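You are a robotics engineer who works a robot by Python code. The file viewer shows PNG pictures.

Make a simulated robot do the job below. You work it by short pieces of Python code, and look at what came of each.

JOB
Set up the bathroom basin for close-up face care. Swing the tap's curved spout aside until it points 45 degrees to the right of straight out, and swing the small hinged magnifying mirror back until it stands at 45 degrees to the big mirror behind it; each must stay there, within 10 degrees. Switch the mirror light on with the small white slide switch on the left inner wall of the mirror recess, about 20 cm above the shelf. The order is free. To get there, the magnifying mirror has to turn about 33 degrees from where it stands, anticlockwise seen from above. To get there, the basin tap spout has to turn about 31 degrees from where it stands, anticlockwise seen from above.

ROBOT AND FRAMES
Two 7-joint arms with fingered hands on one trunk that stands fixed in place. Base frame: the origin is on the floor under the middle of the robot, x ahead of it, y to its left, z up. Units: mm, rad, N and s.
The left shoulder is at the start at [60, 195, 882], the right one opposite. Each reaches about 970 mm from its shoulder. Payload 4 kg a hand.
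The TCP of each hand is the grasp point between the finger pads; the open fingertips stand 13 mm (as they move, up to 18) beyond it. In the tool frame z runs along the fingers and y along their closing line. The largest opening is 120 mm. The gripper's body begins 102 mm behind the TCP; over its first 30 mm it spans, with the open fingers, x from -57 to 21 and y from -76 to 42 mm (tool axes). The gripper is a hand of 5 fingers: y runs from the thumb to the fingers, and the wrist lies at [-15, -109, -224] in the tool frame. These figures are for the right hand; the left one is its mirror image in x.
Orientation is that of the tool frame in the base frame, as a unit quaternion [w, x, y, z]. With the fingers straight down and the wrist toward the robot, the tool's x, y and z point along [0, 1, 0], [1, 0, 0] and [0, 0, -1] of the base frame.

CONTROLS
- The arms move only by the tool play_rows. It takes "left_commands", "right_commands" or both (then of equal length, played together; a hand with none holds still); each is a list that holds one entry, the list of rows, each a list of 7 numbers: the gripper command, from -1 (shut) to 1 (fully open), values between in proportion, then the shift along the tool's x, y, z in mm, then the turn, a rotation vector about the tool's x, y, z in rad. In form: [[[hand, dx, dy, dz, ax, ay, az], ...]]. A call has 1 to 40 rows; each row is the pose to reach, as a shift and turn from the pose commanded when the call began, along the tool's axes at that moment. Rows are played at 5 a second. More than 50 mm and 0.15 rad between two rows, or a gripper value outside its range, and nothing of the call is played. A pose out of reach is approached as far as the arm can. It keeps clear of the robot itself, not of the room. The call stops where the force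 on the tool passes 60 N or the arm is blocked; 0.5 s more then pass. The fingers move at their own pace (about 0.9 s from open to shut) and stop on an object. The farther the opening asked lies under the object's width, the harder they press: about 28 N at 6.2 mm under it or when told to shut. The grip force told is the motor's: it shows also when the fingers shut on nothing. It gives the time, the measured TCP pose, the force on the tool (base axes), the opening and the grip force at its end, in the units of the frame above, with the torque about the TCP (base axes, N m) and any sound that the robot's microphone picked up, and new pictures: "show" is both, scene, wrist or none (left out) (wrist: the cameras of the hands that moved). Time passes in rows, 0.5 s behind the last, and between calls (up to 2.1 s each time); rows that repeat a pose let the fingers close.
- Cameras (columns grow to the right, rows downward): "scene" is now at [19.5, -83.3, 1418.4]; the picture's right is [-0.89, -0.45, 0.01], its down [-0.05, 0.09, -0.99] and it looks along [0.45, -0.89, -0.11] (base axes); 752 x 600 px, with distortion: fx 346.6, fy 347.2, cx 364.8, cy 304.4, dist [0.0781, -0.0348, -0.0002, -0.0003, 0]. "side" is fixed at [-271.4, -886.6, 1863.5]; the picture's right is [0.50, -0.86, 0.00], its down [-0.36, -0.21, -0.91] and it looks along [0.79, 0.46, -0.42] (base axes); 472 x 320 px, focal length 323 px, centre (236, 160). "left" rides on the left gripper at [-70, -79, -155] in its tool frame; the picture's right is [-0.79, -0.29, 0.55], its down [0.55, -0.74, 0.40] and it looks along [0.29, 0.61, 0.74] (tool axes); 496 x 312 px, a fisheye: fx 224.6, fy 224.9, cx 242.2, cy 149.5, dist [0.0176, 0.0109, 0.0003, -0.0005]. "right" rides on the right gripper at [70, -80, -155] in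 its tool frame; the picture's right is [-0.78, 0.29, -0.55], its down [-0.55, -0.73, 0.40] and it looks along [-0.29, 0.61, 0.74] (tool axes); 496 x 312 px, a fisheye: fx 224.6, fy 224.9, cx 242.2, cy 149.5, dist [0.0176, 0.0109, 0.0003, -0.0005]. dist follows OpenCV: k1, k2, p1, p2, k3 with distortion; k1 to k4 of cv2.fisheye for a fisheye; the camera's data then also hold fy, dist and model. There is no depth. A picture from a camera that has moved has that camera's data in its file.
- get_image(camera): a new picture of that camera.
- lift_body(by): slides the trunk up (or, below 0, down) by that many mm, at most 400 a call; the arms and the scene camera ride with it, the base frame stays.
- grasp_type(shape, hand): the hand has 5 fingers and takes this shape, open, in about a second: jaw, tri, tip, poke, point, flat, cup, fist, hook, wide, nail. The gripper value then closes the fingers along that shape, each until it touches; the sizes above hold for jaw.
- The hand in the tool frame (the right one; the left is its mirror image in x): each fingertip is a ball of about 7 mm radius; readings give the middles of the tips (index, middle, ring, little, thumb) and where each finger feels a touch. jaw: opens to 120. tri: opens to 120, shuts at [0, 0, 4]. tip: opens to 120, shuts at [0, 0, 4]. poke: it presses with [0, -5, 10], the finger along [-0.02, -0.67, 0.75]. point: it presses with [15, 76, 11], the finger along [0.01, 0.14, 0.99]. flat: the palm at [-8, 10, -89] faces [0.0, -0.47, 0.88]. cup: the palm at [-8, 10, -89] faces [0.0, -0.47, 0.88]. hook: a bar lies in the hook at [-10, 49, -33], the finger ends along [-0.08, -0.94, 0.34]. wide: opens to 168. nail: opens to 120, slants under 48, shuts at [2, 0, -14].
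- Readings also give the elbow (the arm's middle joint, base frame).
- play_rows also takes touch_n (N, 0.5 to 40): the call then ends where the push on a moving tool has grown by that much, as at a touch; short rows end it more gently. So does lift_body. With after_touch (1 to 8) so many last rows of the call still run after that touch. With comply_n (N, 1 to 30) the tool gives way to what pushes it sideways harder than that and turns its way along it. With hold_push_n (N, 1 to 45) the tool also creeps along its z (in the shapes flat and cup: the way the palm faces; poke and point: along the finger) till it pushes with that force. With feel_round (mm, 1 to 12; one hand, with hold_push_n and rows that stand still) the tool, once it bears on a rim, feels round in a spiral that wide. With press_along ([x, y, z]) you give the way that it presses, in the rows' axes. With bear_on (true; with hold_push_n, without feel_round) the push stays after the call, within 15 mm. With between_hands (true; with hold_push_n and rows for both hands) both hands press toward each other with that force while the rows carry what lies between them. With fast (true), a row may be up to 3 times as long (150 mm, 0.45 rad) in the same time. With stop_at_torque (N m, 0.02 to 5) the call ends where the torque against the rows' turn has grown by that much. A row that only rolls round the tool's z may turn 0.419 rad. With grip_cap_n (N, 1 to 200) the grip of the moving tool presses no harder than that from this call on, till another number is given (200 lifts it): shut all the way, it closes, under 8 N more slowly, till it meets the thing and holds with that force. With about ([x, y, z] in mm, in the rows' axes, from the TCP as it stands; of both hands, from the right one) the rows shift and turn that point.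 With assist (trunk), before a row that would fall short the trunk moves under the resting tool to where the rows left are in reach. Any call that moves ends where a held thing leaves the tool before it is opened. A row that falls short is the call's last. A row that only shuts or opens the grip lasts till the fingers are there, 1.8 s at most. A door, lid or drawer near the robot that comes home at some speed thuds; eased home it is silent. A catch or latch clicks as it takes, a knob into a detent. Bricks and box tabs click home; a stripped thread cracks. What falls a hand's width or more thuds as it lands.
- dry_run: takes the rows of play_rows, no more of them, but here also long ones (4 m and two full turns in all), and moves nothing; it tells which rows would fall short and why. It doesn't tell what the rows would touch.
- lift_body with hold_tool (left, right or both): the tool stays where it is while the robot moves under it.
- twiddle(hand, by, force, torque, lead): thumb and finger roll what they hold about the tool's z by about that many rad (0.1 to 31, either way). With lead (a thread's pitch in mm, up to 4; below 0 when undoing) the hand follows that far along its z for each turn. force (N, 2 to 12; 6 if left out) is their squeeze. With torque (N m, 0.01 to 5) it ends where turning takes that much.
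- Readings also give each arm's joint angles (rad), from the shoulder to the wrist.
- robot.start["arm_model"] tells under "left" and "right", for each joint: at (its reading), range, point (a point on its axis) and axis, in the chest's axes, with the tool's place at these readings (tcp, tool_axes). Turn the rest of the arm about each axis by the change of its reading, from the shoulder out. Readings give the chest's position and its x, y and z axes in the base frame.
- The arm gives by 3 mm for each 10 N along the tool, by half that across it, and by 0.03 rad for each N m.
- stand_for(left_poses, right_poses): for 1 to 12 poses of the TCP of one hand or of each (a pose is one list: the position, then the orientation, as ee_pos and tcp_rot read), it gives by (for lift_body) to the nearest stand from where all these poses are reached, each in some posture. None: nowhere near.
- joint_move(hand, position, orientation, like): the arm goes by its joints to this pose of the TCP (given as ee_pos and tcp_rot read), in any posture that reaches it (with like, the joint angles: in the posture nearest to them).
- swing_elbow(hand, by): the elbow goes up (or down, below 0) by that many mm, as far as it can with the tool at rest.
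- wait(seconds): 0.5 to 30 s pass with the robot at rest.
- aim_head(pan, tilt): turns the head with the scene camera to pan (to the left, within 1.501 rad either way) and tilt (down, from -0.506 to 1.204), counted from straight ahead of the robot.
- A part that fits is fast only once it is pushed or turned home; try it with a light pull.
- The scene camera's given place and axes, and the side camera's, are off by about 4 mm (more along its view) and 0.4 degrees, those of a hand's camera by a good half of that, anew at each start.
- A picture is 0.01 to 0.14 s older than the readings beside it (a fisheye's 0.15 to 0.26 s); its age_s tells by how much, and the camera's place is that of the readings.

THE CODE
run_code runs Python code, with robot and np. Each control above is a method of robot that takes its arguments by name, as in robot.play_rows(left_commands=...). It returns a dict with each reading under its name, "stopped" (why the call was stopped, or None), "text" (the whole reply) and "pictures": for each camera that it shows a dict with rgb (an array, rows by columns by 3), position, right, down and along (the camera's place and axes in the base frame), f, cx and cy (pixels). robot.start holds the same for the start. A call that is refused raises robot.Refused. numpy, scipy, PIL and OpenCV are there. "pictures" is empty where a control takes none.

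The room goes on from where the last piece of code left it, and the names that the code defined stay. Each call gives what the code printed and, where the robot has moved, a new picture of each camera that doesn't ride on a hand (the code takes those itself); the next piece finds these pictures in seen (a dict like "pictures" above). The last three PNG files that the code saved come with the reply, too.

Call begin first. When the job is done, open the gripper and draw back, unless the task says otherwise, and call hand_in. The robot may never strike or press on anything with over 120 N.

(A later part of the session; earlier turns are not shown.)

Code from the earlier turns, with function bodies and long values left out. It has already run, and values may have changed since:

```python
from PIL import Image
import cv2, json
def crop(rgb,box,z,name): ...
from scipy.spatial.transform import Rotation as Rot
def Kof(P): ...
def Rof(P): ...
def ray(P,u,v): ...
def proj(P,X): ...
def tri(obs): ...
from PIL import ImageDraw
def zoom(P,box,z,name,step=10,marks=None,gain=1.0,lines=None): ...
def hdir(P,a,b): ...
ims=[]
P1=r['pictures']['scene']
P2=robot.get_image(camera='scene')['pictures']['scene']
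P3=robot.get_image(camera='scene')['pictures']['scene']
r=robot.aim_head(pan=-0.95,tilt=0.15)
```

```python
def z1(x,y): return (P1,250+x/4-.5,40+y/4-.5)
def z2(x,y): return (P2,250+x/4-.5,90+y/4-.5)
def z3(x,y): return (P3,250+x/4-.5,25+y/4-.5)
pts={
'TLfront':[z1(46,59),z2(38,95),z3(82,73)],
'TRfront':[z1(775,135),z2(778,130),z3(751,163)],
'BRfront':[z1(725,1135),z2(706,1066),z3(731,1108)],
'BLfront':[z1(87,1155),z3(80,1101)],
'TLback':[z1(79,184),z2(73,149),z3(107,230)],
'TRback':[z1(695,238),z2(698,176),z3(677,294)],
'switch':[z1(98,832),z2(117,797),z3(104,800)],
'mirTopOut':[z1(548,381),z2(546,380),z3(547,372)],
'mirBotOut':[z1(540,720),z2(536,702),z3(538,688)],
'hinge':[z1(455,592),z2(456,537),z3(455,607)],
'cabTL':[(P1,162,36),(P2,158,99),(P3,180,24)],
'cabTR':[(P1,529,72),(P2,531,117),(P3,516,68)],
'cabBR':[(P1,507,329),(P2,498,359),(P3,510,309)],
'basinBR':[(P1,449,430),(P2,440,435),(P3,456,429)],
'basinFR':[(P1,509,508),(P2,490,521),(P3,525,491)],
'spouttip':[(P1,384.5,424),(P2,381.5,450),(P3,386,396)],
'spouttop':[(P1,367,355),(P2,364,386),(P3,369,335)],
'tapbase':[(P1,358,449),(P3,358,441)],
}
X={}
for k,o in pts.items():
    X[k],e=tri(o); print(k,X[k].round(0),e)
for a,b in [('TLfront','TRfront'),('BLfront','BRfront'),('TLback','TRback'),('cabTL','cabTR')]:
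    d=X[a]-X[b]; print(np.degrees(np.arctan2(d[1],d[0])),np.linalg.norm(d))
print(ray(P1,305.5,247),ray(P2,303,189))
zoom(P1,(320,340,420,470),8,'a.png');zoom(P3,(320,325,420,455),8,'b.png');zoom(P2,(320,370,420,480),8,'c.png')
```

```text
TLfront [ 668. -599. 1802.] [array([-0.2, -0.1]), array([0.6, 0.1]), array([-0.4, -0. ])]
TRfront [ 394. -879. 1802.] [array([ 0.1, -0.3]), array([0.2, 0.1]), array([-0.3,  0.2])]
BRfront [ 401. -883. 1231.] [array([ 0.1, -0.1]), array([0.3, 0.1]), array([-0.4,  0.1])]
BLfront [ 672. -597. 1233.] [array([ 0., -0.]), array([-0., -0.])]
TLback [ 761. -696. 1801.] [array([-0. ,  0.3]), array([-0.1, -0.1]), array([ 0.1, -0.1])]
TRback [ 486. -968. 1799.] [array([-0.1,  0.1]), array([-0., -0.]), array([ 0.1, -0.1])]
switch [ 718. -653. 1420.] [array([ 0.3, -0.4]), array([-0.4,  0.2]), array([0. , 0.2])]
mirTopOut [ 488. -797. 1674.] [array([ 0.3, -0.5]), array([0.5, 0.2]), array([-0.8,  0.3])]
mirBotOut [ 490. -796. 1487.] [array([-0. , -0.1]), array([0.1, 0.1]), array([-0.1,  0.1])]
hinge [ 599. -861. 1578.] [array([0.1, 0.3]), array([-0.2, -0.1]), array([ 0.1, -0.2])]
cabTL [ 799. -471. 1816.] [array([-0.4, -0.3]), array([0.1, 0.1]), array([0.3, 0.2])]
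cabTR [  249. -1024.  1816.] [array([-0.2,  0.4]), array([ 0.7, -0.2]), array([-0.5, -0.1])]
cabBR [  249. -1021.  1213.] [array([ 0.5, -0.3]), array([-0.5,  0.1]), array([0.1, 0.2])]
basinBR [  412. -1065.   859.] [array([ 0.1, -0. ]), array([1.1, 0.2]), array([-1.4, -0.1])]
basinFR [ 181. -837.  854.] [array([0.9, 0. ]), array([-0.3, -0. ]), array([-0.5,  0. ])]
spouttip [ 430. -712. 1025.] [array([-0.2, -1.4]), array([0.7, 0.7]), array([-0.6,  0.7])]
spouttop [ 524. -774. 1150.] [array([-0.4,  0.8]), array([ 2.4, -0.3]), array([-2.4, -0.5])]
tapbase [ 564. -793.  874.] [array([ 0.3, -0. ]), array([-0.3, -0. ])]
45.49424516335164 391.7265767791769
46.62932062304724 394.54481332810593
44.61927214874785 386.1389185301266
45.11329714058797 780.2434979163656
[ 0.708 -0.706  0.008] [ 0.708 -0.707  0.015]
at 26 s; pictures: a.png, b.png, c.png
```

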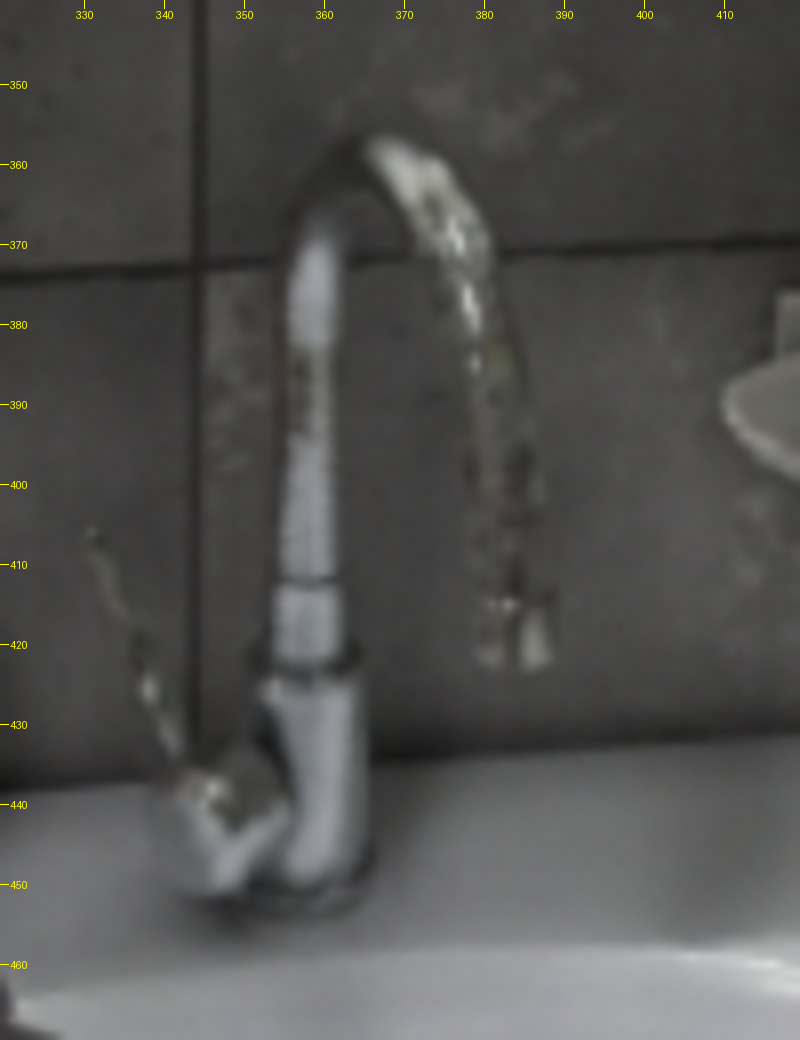

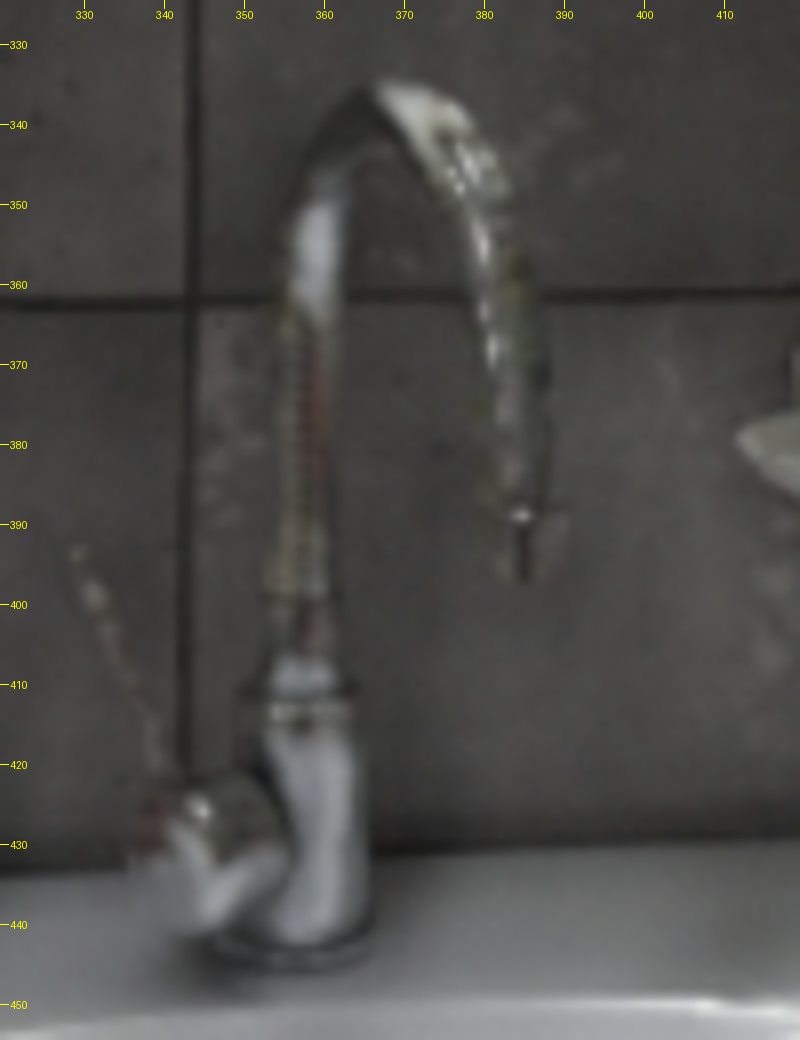

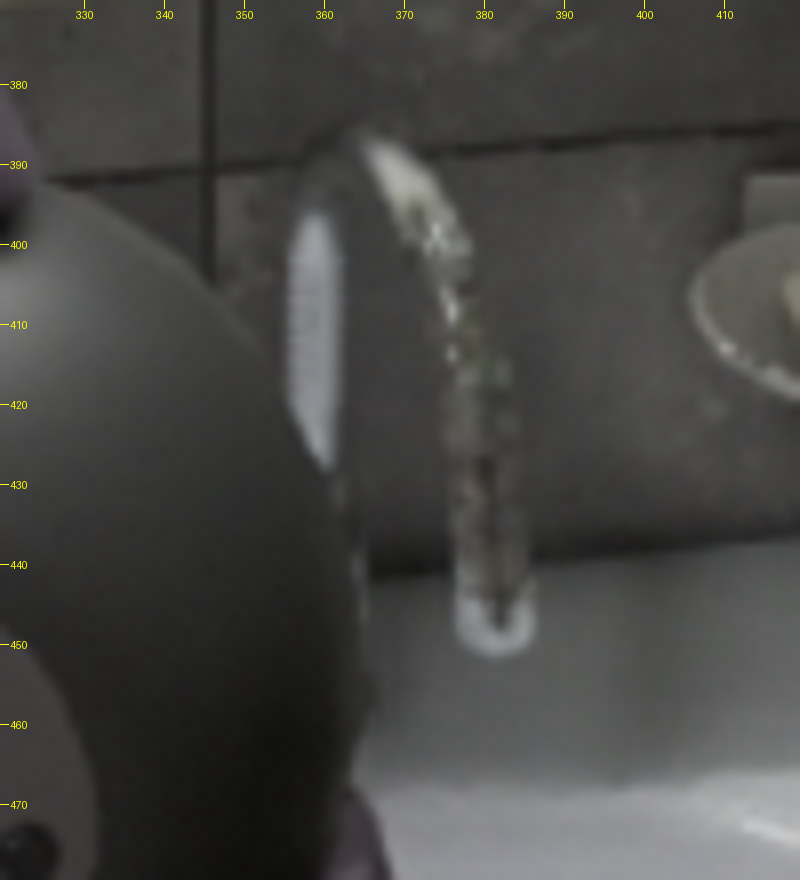

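```python
from scipy.spatial.transform import Slerp
a_=np.radians(45.0)
U=np.array([-np.cos(a_),-np.sin(a_),0]);Wv=np.array([np.sin(a_),-np.cos(a_),0]);Z=np.array([0,0,1.])
B=np.array([U,Wv,Z]).T   # wall -> base
def toW(X): return np.array(X,float)@B
def toB(x): return np.array(x,float)@B.T
for k in X: print(k,toW(X[k]).round(0))
def q2R(q): return Rot.from_quat([q[1],q[2],q[3],q[0]]).as_matrix()
def R2q(R):
    q=Rot.from_matrix(R).as_quat(); return [float(q[3]),float(q[0]),float(q[1]),float(q[2])]
last=r
def pose(r=None):
    r=r or last
    return np.array(r['right_ee_pos'],float),q2R(r['right_tcp_rot'])
def orient(yaw,pitch,roll):
    # start: tool z into wall, y up, x left. yaw to the left, pitch up, roll about tool z (deg)
    R0=np.array([[-1,0,0],[0,0,1],[0,1,0]],float).T
    R=Rot.from_euler('z',yaw,degrees=True).as_matrix()@Rot.from_euler('x',pitch,degrees=True).as_matrix()@R0@Rot.from_euler('z',roll,degrees=True).as_matrix()
    return B@R
def mkrows(wps,g,step=35,astep=0.1,start=None):
    p0,R0=start or pose(); rows=[]; pc,Rc=p0,R0
    for p,R in wps:
        ang=Rot.from_matrix(Rc.T@R).as_rotvec(); n=max(1,int(np.ceil(max(np.linalg.norm(p-pc)/step,np.linalg.norm(ang)/astep))))
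        for i in range(1,n+1):
            t=i/n; pi=pc+(p-pc)*t; Ri=Rc@Rot.from_rotvec(ang*t).as_matrix()
            rows.append([g]+[float(x) for x in R0.T@(pi-p0)]+[float(x) for x in Rot.from_matrix(R0.T@Ri).as_rotvec()])
        pc,Rc=p,R
    return rows
AM=robot.start['arm_model']['right']
def fk(q,r=None):
    r=r or last
    T=np.eye(4);P=[]
    for i in range(7):
        p=np.array(AM['point'][i]);a=np.array(AM['axis'][i]);a/=np.linalg.norm(a)
        P.append(T[:3,:3]@p+T[:3,3])
        Ri=Rot.from_rotvec(a*(q[i]-AM['at'][i])).as_matrix();Ti=np.eye(4);Ti[:3,:3]=Ri;Ti[:3,3]=p-Ri@p;T=T@Ti
    P.append(T[:3,:3]@np.array(AM['tcp'])+T[:3,3])
    C=np.array(r['chest axes']).T;c=np.array(r['chest position'])
    return np.array(P)@C.T+c, C@T[:3,:3]@np.array(AM['tool_axes']).T
def rep(r):
    global last; last=r
    p,R=pose(r)
    print('t',r['time_s'],'stop:',r['stopped'],'| tcpW',toW(p).round(1),'F_W',toW(r['right_wrist_force']).round(1),'elbowW',toW(r['right_elbow']).round(0),'q',r['right_joint angles'],'w',r['right_width'],'chestz',r['chest position'][2])
    tp=np.array(r['right_fingertips'])@R.T+p
    print('   idxW',toW(tp[0]).round(1),'thumbW',toW(tp[4]).round(1))
    for L in r['text'].split('\n'):
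        if any(w in L.lower() for w in ['sound','touch','click','heard','short','thud']): print('   ',L)
def tcp_for(ptW,R,off): return toB(ptW)-R@np.array(off,float)
r=robot.lift_body(by=250);rep(r)
r=robot.grasp_type(shape='point',hand='right');rep(r);print(r['right_fingertips'])
TIP=np.array(r['right_fingertips'][0])
Rv=orient(30,0,0);pv=tcp_for([20,830,1470],Rv,TIP)
print('cam',toW(pv+Rv@[70,-80,-155]),'dir',toW(Rv@[-.29,.61,.74]),'wrist',toW(pv+Rv@[-15,-109,-224]))
rows=mkrows([(pv,Rv)],1)
print(len(rows));print(robot.dry_run(right_commands=[rows])['text'])
```

```text
TLfront [ -49.  896. 1802.]
TRfront [ 343.  900. 1802.]
BRfront [ 341.  908. 1231.]
BLfront [ -53.  897. 1233.]
TLback [ -46. 1031. 1801.]
TRback [ 340. 1028. 1799.]
switch [ -46.  970. 1420.]
mirTopOut [ 219.  909. 1674.]
mirBotOut [ 217.  910. 1487.]
hinge [ 185. 1033. 1578.]
cabTL [-232.  898. 1816.]
cabTR [ 548.  900. 1816.]
cabBR [ 546.  898. 1213.]
basinBR [ 462. 1044.  859.]
basinFR [464. 720. 854.]
spouttip [ 199.  807. 1025.]
spouttop [ 177.  917. 1150.]
tapbase [162. 959. 874.]
t 29.8 stop: None | tcpW [-272.2  547.5 1487.2] F_W [-0.6  0.1  0.2] elbowW [  25.  316. 1451.] q [-0.34, 0.37, 0.403, 0.724, -0.784, 1.648, 0.337] w 120.0 chestz 1132.4
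   idxW [-323.5  590.6 1482.3] thumbW [-225.3  500.2 1485. ]
t 31.4 stop: None | tcpW [-272.5  546.2 1487.1] F_W [-0.6 -0.2  0.4] elbowW [  24.  313. 1449.] q [-0.342, 0.372, 0.405, 0.723, -0.785, 1.649, 0.337] w 0.2 chestz 1132.5
   idxW [-336.8  589.8 1482.5] thumbW [-321.4  564.9 1516.9]
[[14.6, 76.3, 4.3], [-9.6, -12.3, -62.4], [-23.6, -14.2, -68.8], [-36.1, -12.7, -74.1], [21.2, 47.7, -30.0]]
cam [  51.672  664.342 1313.7  ] dir [-0.119  0.786  0.61 ] wrist [ 159.784  647.086 1284.7  ]
16
every row is in reach
right fingertips at the last pose, as now bent (base frame): [[570.0, -602.0, 1468.0], [500.0, -608.0, 1380.0], [489.0, -620.0, 1378.0], [481.0, -631.0, 1379.0], [539.0, -587.0, 1440.0]]
at 31 s; pictures: scene, side
```

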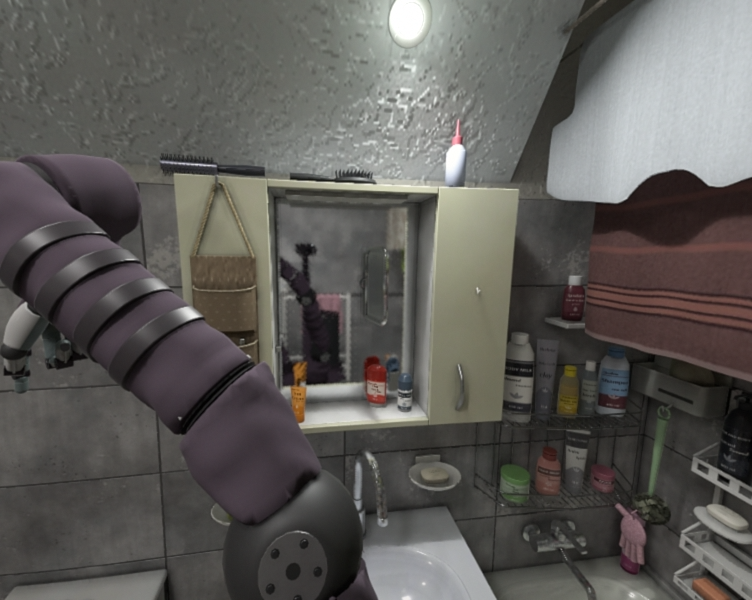

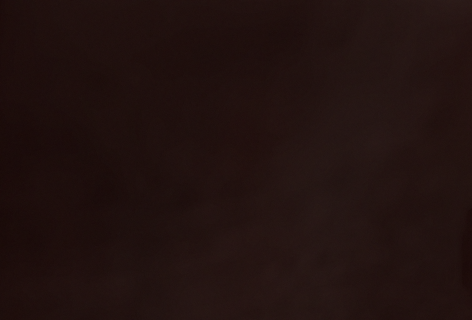

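```python
G=1
def go(wps,g=None,step=35,astep=0.1,show='wrist',**kw):
    g=G if g is None else g
    rows=mkrows(wps,g,step,astep); assert len(rows)<=40,len(rows)
    r=robot.play_rows(right_commands=[rows],show='none',**kw); rep(r); return r
def snap(cam='right',w=0.5):
    if w: 
        global last; last=robot.wait(seconds=w)
    return robot.get_image(camera=cam)['pictures'][cam]
Rv=orient(30,-30,0);pv=tcp_for([20,770,1440],Rv,TIP)
print('cam',toW(pv+Rv@[70,-80,-155]),'dir',toW(Rv@[-.29,.61,.74]),'wrist',toW(pv+Rv@[-15,-109,-224]))
print(robot.dry_run(right_commands=[mkrows([(pv,Rv)],1)])['text'])
go([(pv,Rv)])
H1=snap(); zoom(H1,(0,0,496,312),2.5,'a.png',step=20,marks=proj(H1,[X['switch']]))
```

```text
cam [  80.076  555.145 1384.29 ] dir [-0.222  0.964  0.158] wrist [ 190.816  533.338 1393.675]
every row is in reach
right fingertips at the last pose, as now bent (base frame): [[527.0, -559.0, 1438.0], [423.0, -557.0, 1395.0], [412.0, -568.0, 1397.0], [406.0, -580.0, 1400.0], [487.0, -542.0, 1431.0]]
t 34.9 stop: None | tcpW [  54.4  740.6 1374.9] F_W [-0.1  0.8 -0.1] elbowW [ 268.  175. 1442.] q [0.08, -0.464, -0.408, 2.138, -0.759, -0.405, 0.248] w 0.2 chestz 1132.9
   idxW [  22.1  770.4 1436.7] thumbW [  38.6  728.6 1430.6]
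at 35 s; pictures: scene, side, a.png
```

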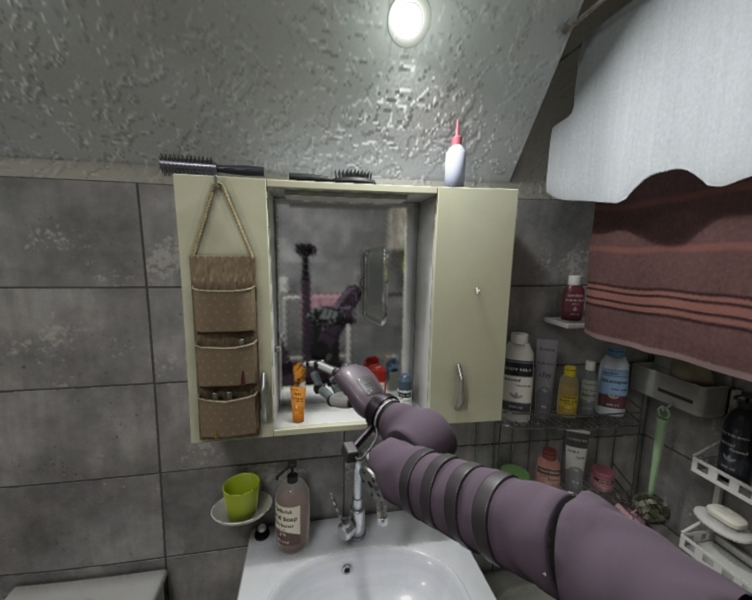

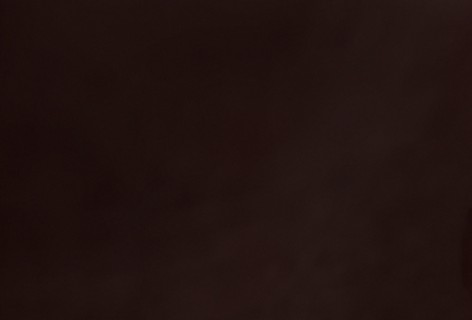

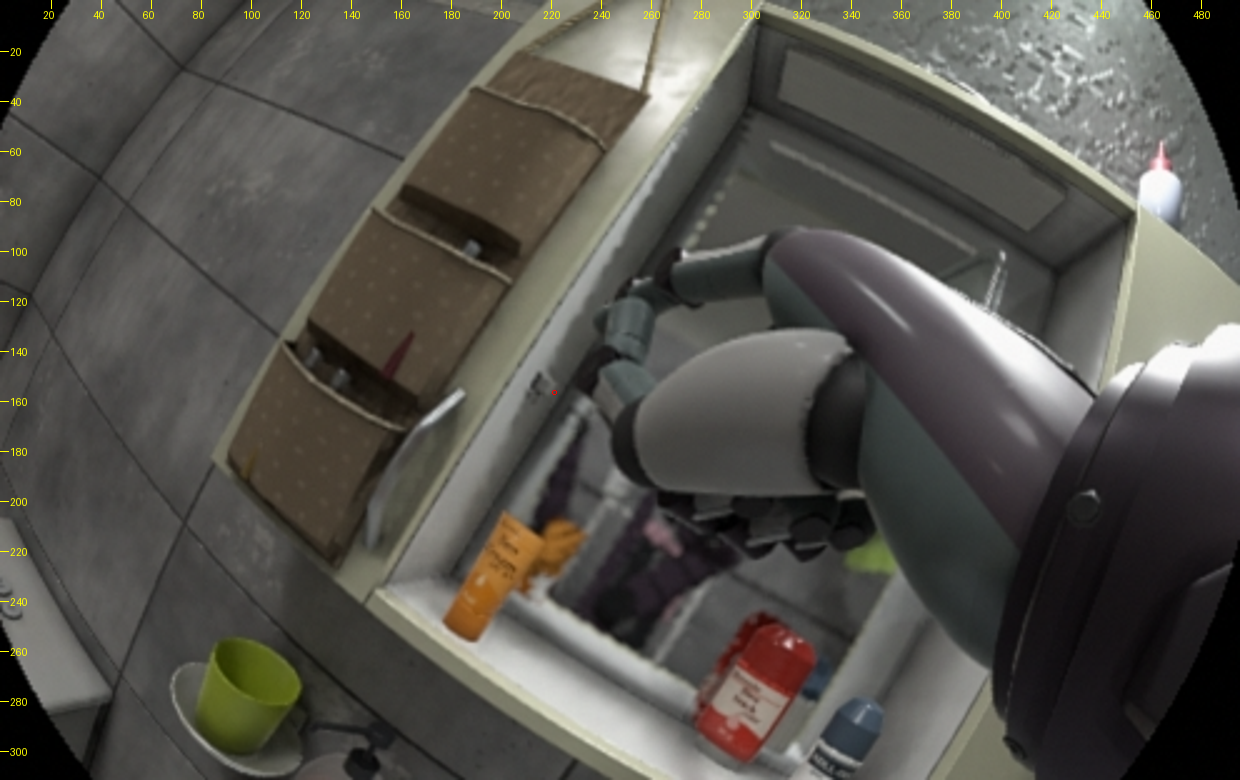

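```python
Rv=orient(40,-30,0);pv=tcp_for([5,880,1470],Rv,TIP)
print('cam',toW(pv+Rv@[70,-80,-155]),'dir',toW(Rv@[-.29,.61,.74]),'wrist',toW(pv+Rv@[-15,-109,-224]))
go([(pv,Rv)],step=25)
H2=snap(); zoom(H2,(0,0,496,312),2.5,'a.png',step=20,marks=proj(H2,[X['switch']]))
c=proj(H2,[X['switch']])[0].astype(int); zoom(H2,(c[0]-40,c[1]-40,c[0]+40,c[1]+40),10,'b.png')
```

```text
cam [ 101.473  678.841 1414.29 ] dir [-0.386  0.911  0.158] wrist [ 214.317  676.595 1423.675]
t 37.9 stop: None | tcpW [  45.1  855.2 1404.6] F_W [-0.6 -0.2  0.2] elbowW [ 178.  302. 1454.] q [-0.164, 0.012, -1.005, 1.648, -1.276, -0.834, 0.962] w 0.2 chestz 1132.9
   idxW [   8.1  878.6 1466.5] thumbW [  31.4  840.2 1460.1]
at 38 s; pictures: scene, side, a.png, b.png
```

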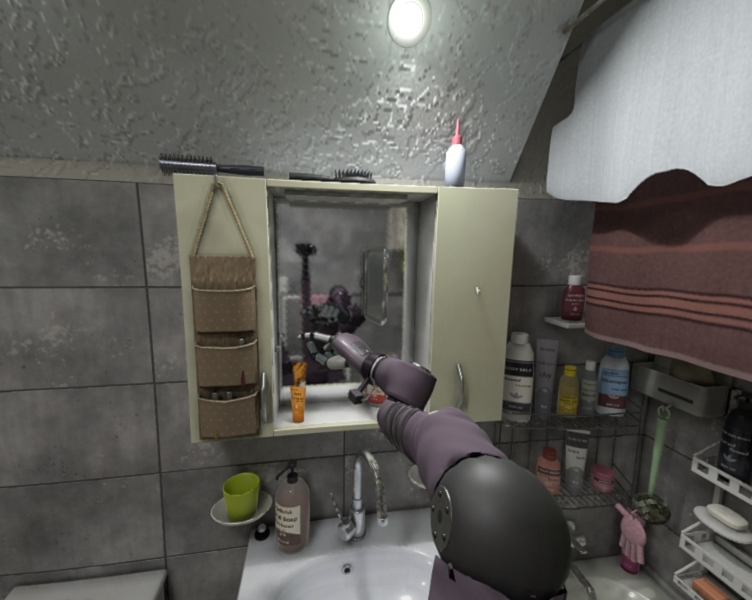

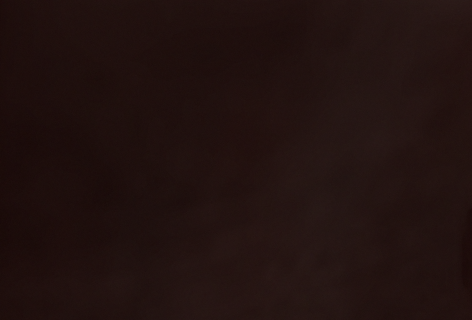

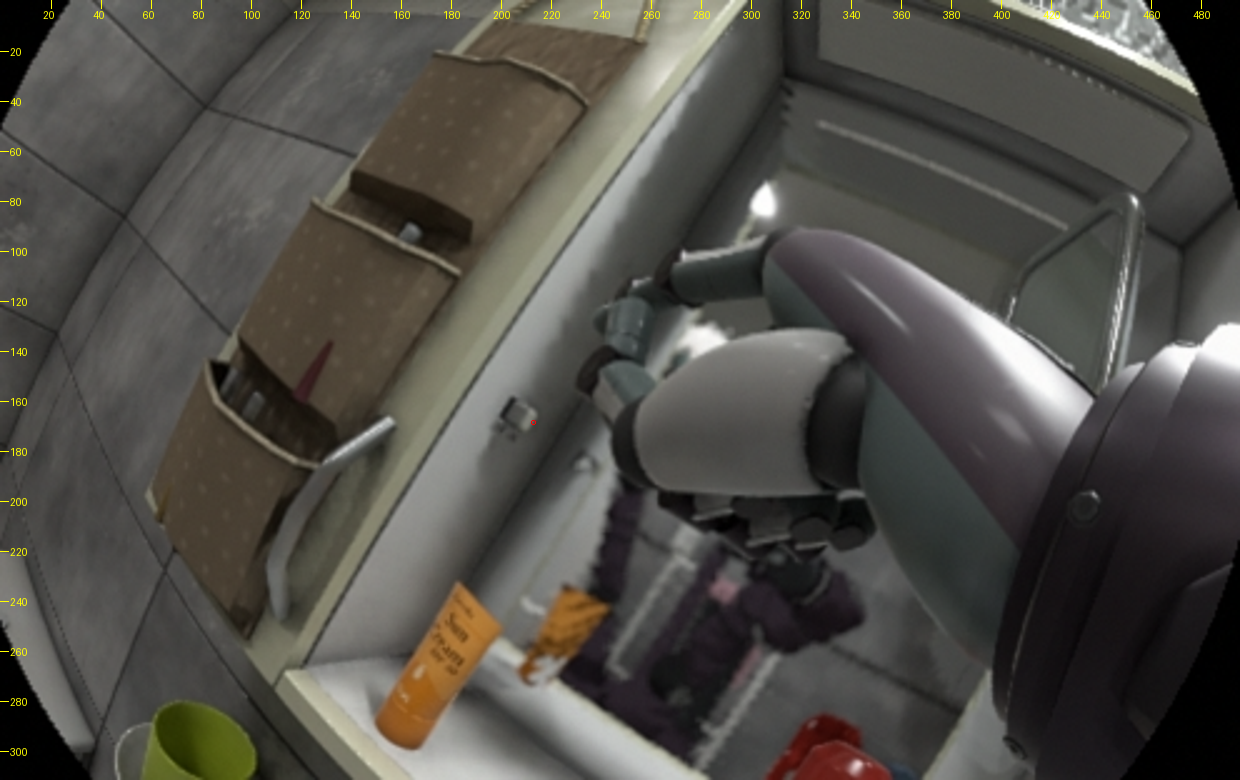

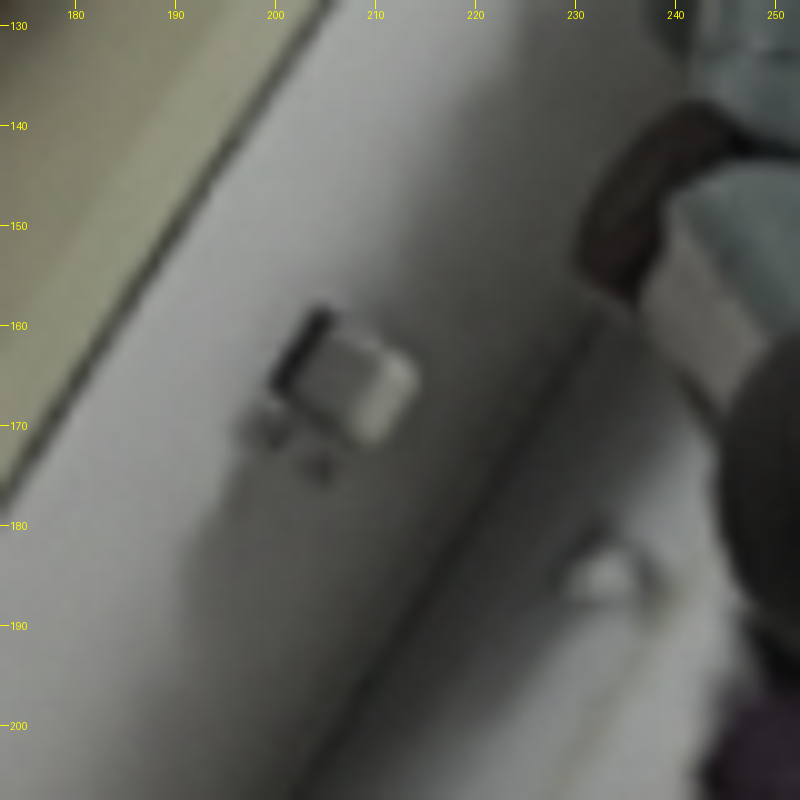

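```python
def avg(cam='right',n=8):
    Ps=[robot.get_image(camera=cam)['pictures'][cam] for i in range(n)]
    P=dict(Ps[-1]); P['rgb']=np.mean([p['rgb'].astype(float) for p in Ps],0).round().astype(np.uint8); 
    return P
def upright(P,ptW,half=40,n=800,name=None,gain=1,stretch=False,marks=None):
    c=toB(ptW); d=c-P['position']; d/=np.linalg.norm(d); rt=np.cross(d,Z); rt/=np.linalg.norm(rt); dn=np.cross(d,rt)
    g=(np.arange(n)-n/2+.5)*2*half/n; A,Bv=np.meshgrid(g,g)
    pts=c+A.reshape(-1,1)*rt+Bv.reshape(-1,1)*dn
    uv=proj(P,pts).reshape(n,n,2).astype(np.float32)
    im=cv2.remap(P['rgb'],uv[...,0],uv[...,1],cv2.INTER_CUBIC).astype(float)
    if stretch: lo,hi=np.percentile(im,[0.2,99.8]); im=np.clip((im-lo)/(hi-lo),0,1)*255
    im=Image.fromarray((255*(im/255)**(1/gain)).astype(np.uint8))
    if marks is not None:
        dr=ImageDraw.Draw(im); D=np.linalg.norm(c-P['position'])
        for m in marks:
            v=toB(m)-P['position']; v=v*D/(v@d); x=(v@rt)*n/2/half+n/2; y=(v@dn)*n/2/half+n/2
            dr.ellipse([x-2,y-2,x+2,y+2],outline=(255,0,0))
    if name: im.save(name)
    def back(x,y):
        p=c+((x-n/2)*rt+(y-n/2)*dn)*2*half/n; u,v=proj(P,p)[0]; return (P,u,v)
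    return im,back
H2=avg()
Xs,e=tri([(H1,215.5,153.5),(H2,207,165),z1(98,832),z2(117,797),z3(104,800)]);print(toW(Xs),e)
upright(H2,toW(Xs),45,name='a.png',stretch=True)
```

```text
[ -46.836  952.595 1419.868] [array([3.4, 0.9]), array([0.8, 0.4]), array([-0.7, -0.2]), array([-1.2,  2.1]), array([-1. , -1.1])]
at 38 s; pictures: a.png
```

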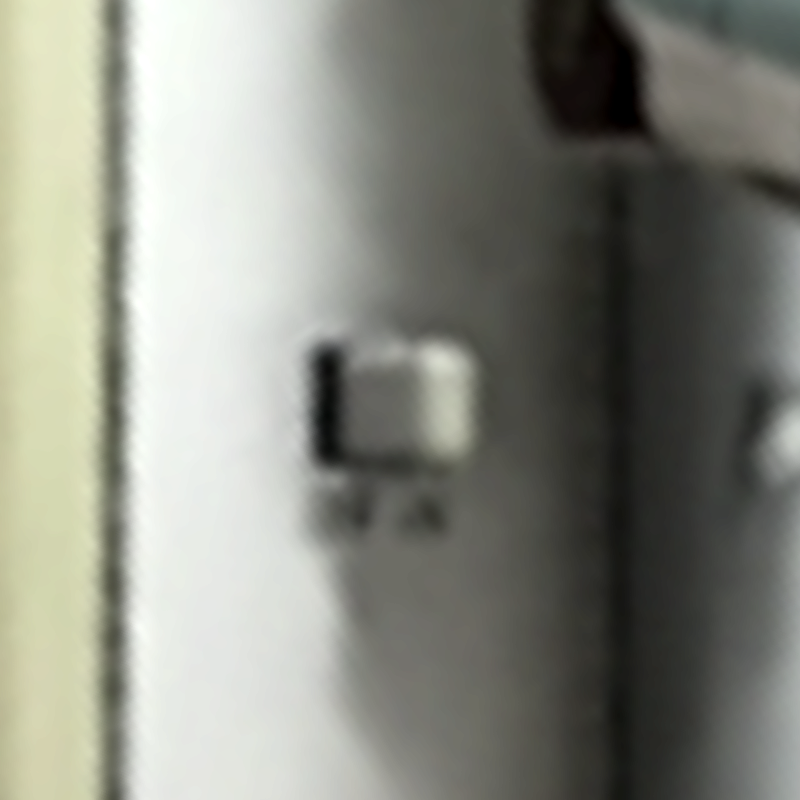

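```python
Rv=orient(52,-30,0);pv=tcp_for([-10,960,1480],Rv,TIP)
print('cam',toW(pv+Rv@[70,-80,-155]),'dir',toW(Rv@[-.29,.61,.74]),'wrist',toW(pv+Rv@[-15,-109,-224]))
print(robot.dry_run(right_commands=[mkrows([(pv,Rv)],1)])['text'])
go([(pv,Rv)],step=15,touch_n=5)
snap();H3=avg(); zoom(H3,(0,0,496,312),2.5,'a.png',step=20,marks=proj(H3,[Xs]))
_,bk3=upright(H3,toW(Xs),35,name='b.png',stretch=True)
```

```text
cam [ 126.188  783.295 1424.29 ] dir [-0.567  0.811  0.158] wrist [ 237.033  804.559 1433.675]
every row is in reach
right fingertips at the last pose, as now bent (base frame): [[687.0, -672.0, 1481.0], [585.0, -709.0, 1442.0], [580.0, -723.0, 1444.0], [578.0, -736.0, 1447.0], [642.0, -671.0, 1473.0]]
t 43.4 stop: None | tcpW [  28.8  947.8 1419. ] F_W [0.7 0.  0.5] elbowW [ 119.  465. 1341.] q [0.506, 0.625, -0.867, 0.792, -1.094, -1.258, 1.513] w 0.2 chestz 1133.3
   idxW [ -11.9  963.1 1481.1] thumbW [  18.6  930.2 1474.5]
at 44 s; pictures: scene, side, a.png, b.png
```

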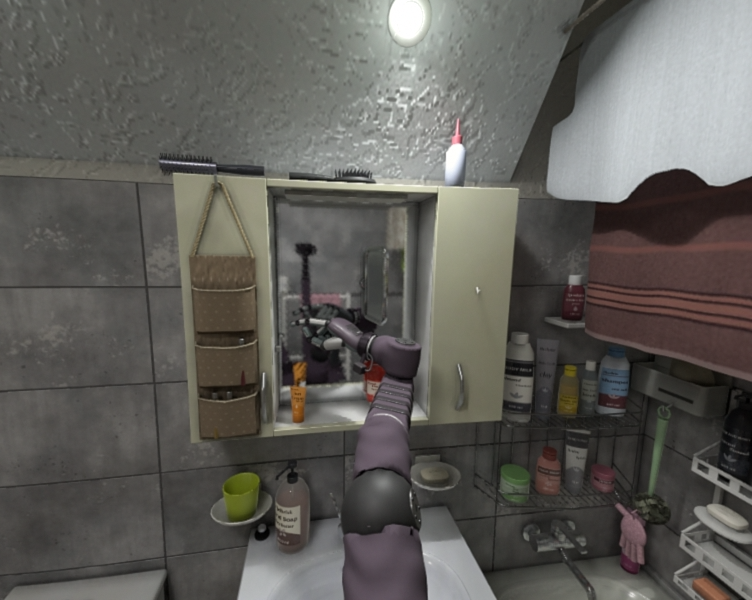

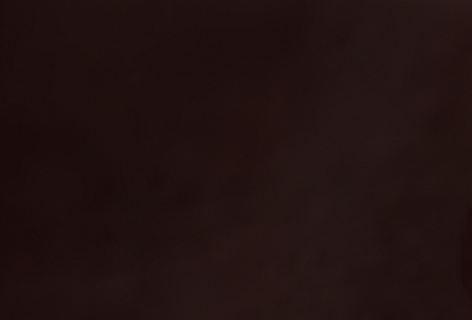

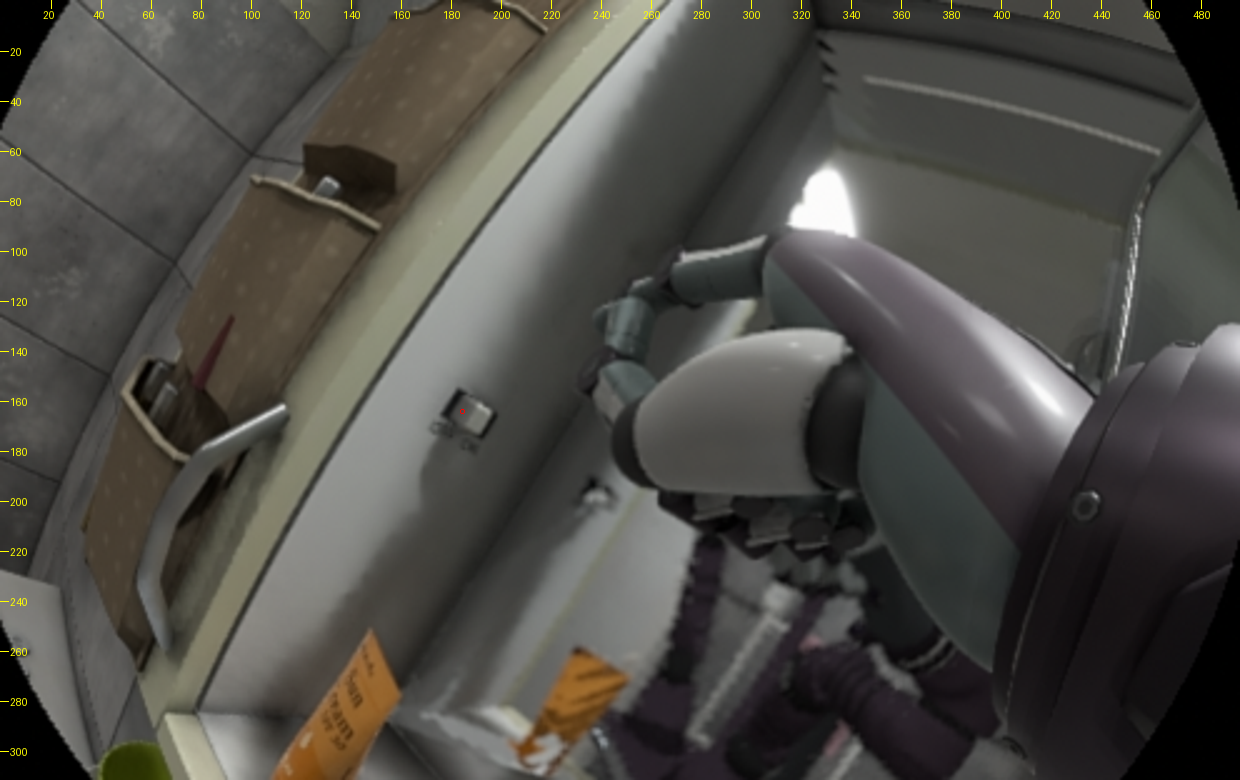

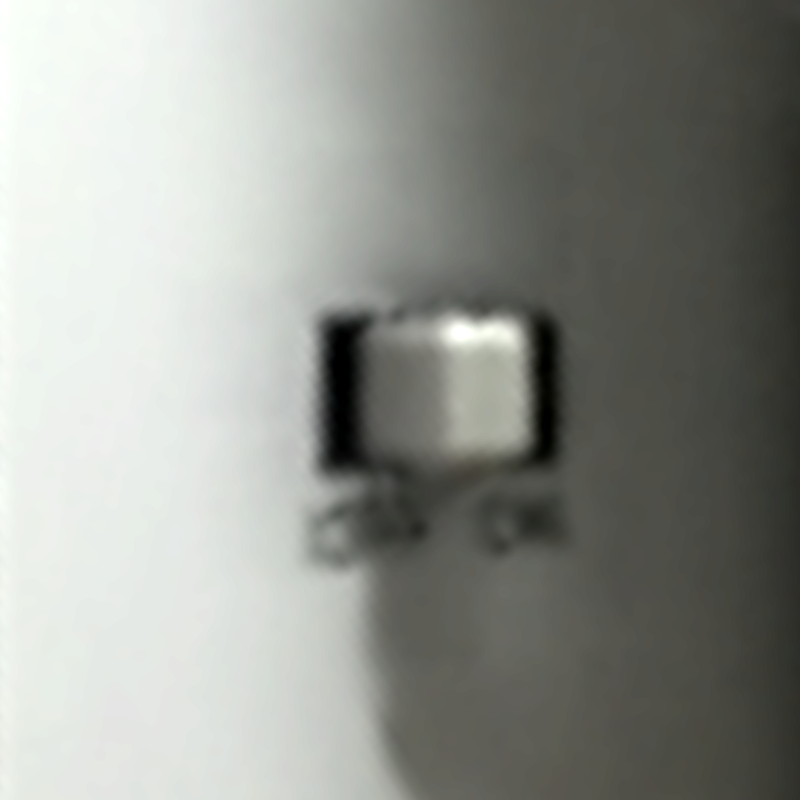

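```python
_,bk2=upright(H2,toW(Xs),45)
for n,o in {'knobedge':[bk2(420,405),bk3(443,392)],'slotfront':[bk2(312,405),bk3(322,395)],
 'tube_top':[z1(187,988),z2(203,950),z3(188,953)],
 'tubeTL':[(H1,506/2.5-.5,512/2.5-.5),(H2,458/2.5-.5,581/2.5-.5),(H3,371/2.5-.5,629/2.5-.5)],
 'BLfront':[(H1,384/2.5-.5,588/2.5-.5),(H2,300/2.5-.5,668/2.5-.5),(H3,197/2.5-.5,714/2.5-.5)],
 'red':[z1(514,935),z2(508,870),z3(512,931)]}.items():
    x,e=tri(o);print(n,toW(x).round(1),e)
def onplane(ob,ax,val):
    P,u,v=ob;d=toW(ray(P,u,v));o=toW(P['position']);return o+d*(val-o[ax])/d[ax]
for uu in [-54,-50,-46]:
    print(uu,[onplane(bk3(*p),0,uu).round(1) for p in [(322,395),(362,395),(558,392)]],[onplane(bk2(*p),0,uu).round(1) for p in [(312,405),(343,405),(117,405),(620,405)]])
p,R=pose();tp=np.array(last['right_fingertips'])@R.T+p
zoom(H3,(200,90,300,190),8,'a.png',marks=proj(H3,tp),gain=1.4)
print(last['right_fingertips'])
```

```text
knobedge [ -47.8  959.1 1419.9] [array([ 0.1, -0.3]), array([-0.2,  0.4])]
slotfront [ -60.1  955.7 1419.8] [array([ 0.1, -0.2]), array([-0.1,  0.2])]
tube_top [   5.1  939.3 1325. ] [array([0.1, 0.5]), array([ 0.1, -0.2]), array([-0.3, -0.3])]
tubeTL [ -22.3  947.4 1325.5] [array([-0.2,  0.3]), array([0.4, 0. ]), array([-0.2, -0.6])]
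BLfront [ -61.1  917.3 1232.7] [array([-0.4,  0.3]), array([ 1.1, -0.2]), array([-0.7, -0.3])]
red [ 218.8  995.2 1351.9] [array([-0.4,  0.7]), array([ 0.4, -0.3]), array([-0. , -0.4])]
-54 [array([ -54. ,  950. , 1420.2]), array([ -54. ,  954.9, 1420.1]), array([ -54. ,  981.2, 1420. ])] [array([ -54. ,  945.2, 1419.2]), array([ -54. ,  952.2, 1419.4]), array([ -54. ,  906.6, 1418.5]), array([ -54. , 1030.1, 1420.9])]
-50 [array([ -50. ,  946.2, 1420.4]), array([ -50. ,  951. , 1420.3]), array([ -50. ,  976.7, 1420.1])] [array([ -50. ,  938.3, 1419.1]), array([ -50. ,  945.2, 1419.2]), array([ -50. ,  900.7, 1418.3]), array([ -50. , 1021. , 1420.7])]
-46 [array([ -46. ,  942.5, 1420.5]), array([ -46. ,  947.2, 1420.4]), array([ -46. ,  972.3, 1420.3])] [array([ -46. ,  931.4, 1418.9]), array([ -46. ,  938.1, 1419. ]), array([ -46. ,  894.8, 1418.2]), array([ -46. , 1011.9, 1420.5])]
[[13.2, 74.5, 5.2], [-9.9, -11.4, -68.5], [-24.7, -12.1, -74.7], [-36.7, -12.2, -79.2], [20.0, 46.8, -30.1]]
at 44 s; pictures: a.png
```

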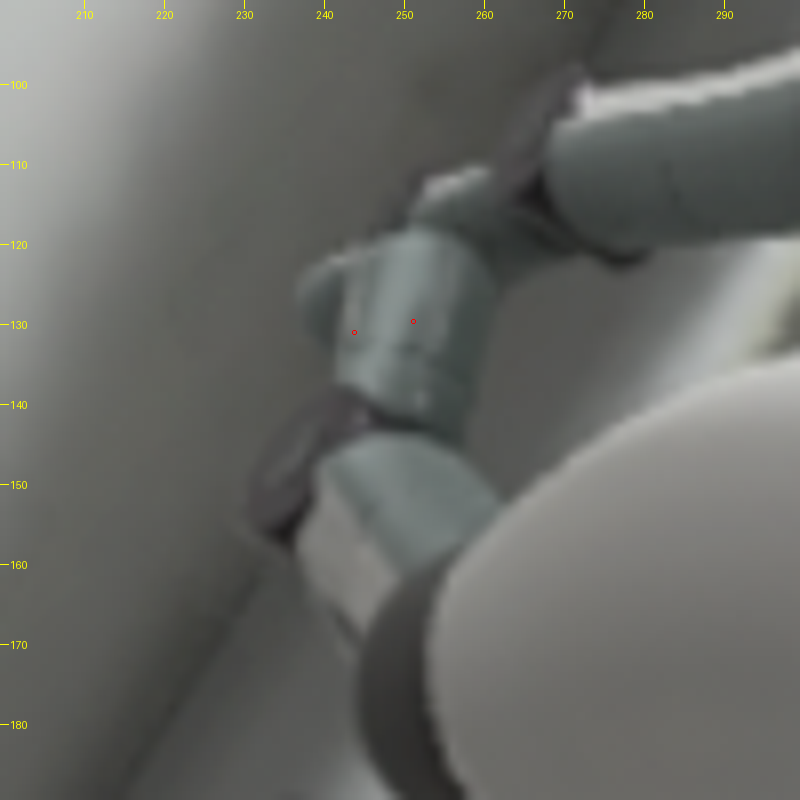

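```python
TIP=np.array(last['right_fingertips'][0])
Rs=orient(36,-32,0)
p1=tcp_for([-15,925,1470],Rs,TIP);p2=tcp_for([-28,930,1419.5],Rs,TIP)
go([(p1,Rs),(p2,Rs)],step=15,astep=0.07)
r=go([(tcp_for([-58,930,1419.5],Rs,TIP),Rs)],step=1.5,touch_n=2)
print(r['text'])
H4=avg(n=4); upright(H4,[-50,945,1420],45,name='a.png',gain=1.3)
```

```text
t 46.7 stop: None | tcpW [   8.6  900.1 1358.6] F_W [-1.1 -0.5  0.8] elbowW [ 110.  349. 1448.] q [-0.178, 0.244, -1.084, 1.599, -1.044, -0.855, 0.915] w 0.2 chestz 1133.5
   idxW [ -28.   928.  1418.9] thumbW [  -7.2  887.9 1414.3]
t 51.1 stop: stopped in row 19 (right hand): the force on the tool changed by as much as was asked; the commanded pose now lies on the row's line, as far along as the tool got | tcpW [ -12.   903.8 1359.3] F_W [0.7 0.  0.6] elbowW [ 104.  346. 1445.] q [-0.206, 0.255, -1.066, 1.6, -1.0, -0.822, 0.873] w 114.1 chestz 1133.5
   idxW [ -49.3  929.8 1420.7] thumbW [ -27.6  891.2 1414.9]
    right_touch: [[18.9, 81.1, 9.3], -, -, -, -]
time_s: 51.1
left_ee_pos: [457.0, 194.1, 1566.2]
left_tcp_rot: [-0.002, 0.707, 0.707, -0.001]
left_wrist_force: [0.2, 0.2, -1.5]
left_moment: [-0.01, -0.01, 0.0]
left_width: 119.5
left_grasp_force: 0.0
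left_shape: jaw
left_fingertips: [[-6.7, 66.8, 4.9], [11.4, 66.9, 4.6], [28.1, 68.5, -0.4], [42.7, 69.1, -17.7], [0.2, -66.9, 2.3]]
left_joint angles: [-0.504, 0.272, 0.518, 0.616, -0.935, 1.939, 0.365]
left_elbow: [163.0, 233.1, 1469.9]
right_ee_pos: [647.5, -630.6, 1359.3]
right_tcp_rot: [0.369, 0.663, 0.569, 0.316]
right_wrist_force: [-0.5, -0.5, 0.6]
right_moment: [0.08, -0.05, -0.05]
right_width: 114.1
right_grasp_force: 0.0
right_shape: point
right_fingertips: [[14.7, 74.9, 4.2], [-9.9, -11.4, -68.5], [-24.7, -12.1, -74.7], [-36.7, -12.2, -79.2], [20.0, 46.8, -30.1]]
right_touch: [[18.9, 81.1, 9.3], -, -, -, -]
right_joint angles: [-0.206, 0.255, -1.066, 1.6, -1.0, -0.822, 0.873]
right_elbow: [171.5, -318.2, 1444.9]
right joints allow a turn about the tool's z of: [2.618, -1.396]
trunk travel left (down, up): [-555.0, 35.0]
chest position: [6.9, 0.1, 1133.5]
chest axes: [[1.0, -0.0001, -0.0055], [0.0001, 1.0, 0.0001], [0.0055, -0.0001, 1.0]]
head pan, tilt: [-0.951, 0.148]
stopped in row 19 (right hand): the force on the tool changed by as much as was asked; the commanded pose now lies on the row's line, as far along as the tool got
at 51 s; pictures: scene, side, a.png
```

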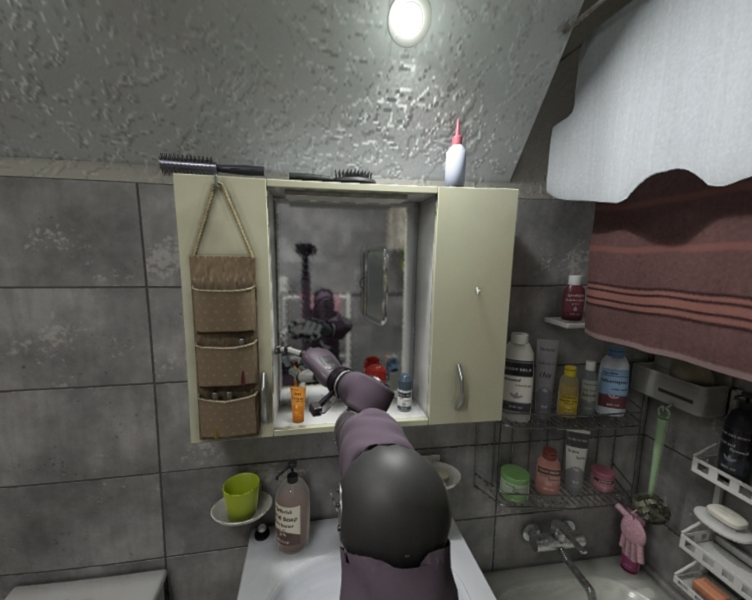

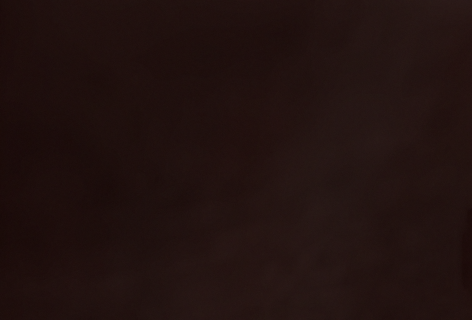

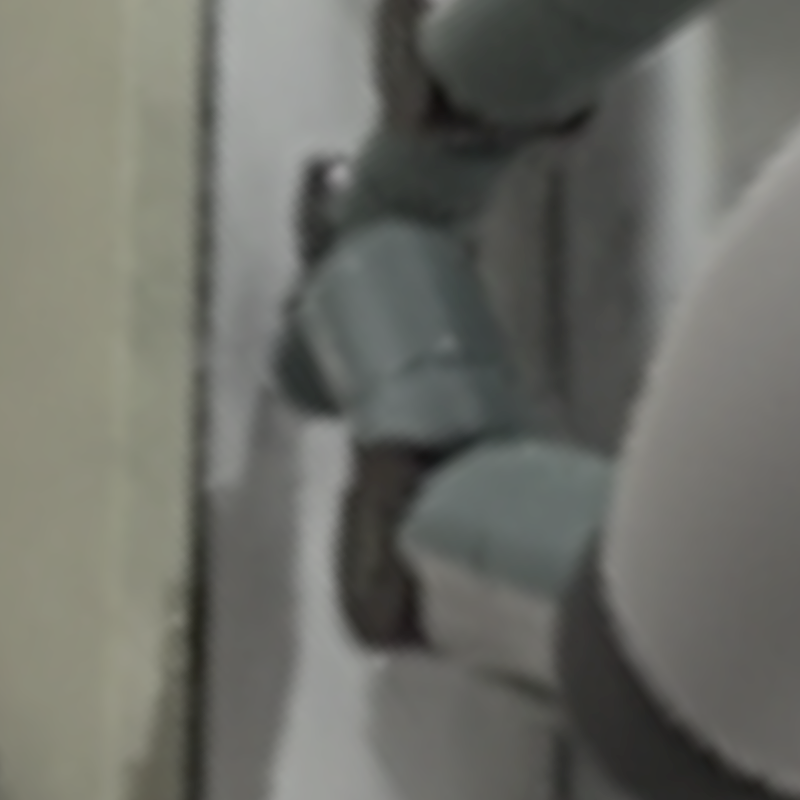

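```python
p,R=pose(); 
pa=p+toB([1.5,0,-1.5])
go([(pa,R)],step=2)
p,R=pose()
r=go([(p+toB([0,32,0]),R)],step=1.0,touch_n=3)
H5=avg(n=4); upright(H5,[-50,955,1420],45,name='a.png',gain=1.3)
```

```text
t 51.9 stop: None | tcpW [ -12.   902.3 1357.7] F_W [1.6 0.2 0.4] elbowW [ 106.  346. 1449.] q [-0.206, 0.251, -1.066, 1.606, -1.0, -0.824, 0.869] w 0.1 chestz 1133.5
   idxW [ -50.1  927.3 1419.6] thumbW [ -27.6  889.8 1413.3]
    right_touch: [[20.0, 81.0, 8.8], -, -, -, -]
t 59.0 stop: None | tcpW [ -11.5  934.3 1357.2] F_W [-0.2  0.5 -1. ] elbowW [  82.  381. 1425.] q [-0.052, 0.384, -1.019, 1.456, -0.988, -0.883, 0.984] w 114.1 chestz 1133.5
   idxW [ -48.2  960.  1418.7] thumbW [ -27.1  921.5 1412.8]
    heard: click
at 59 s; pictures: scene, side, a.png
```

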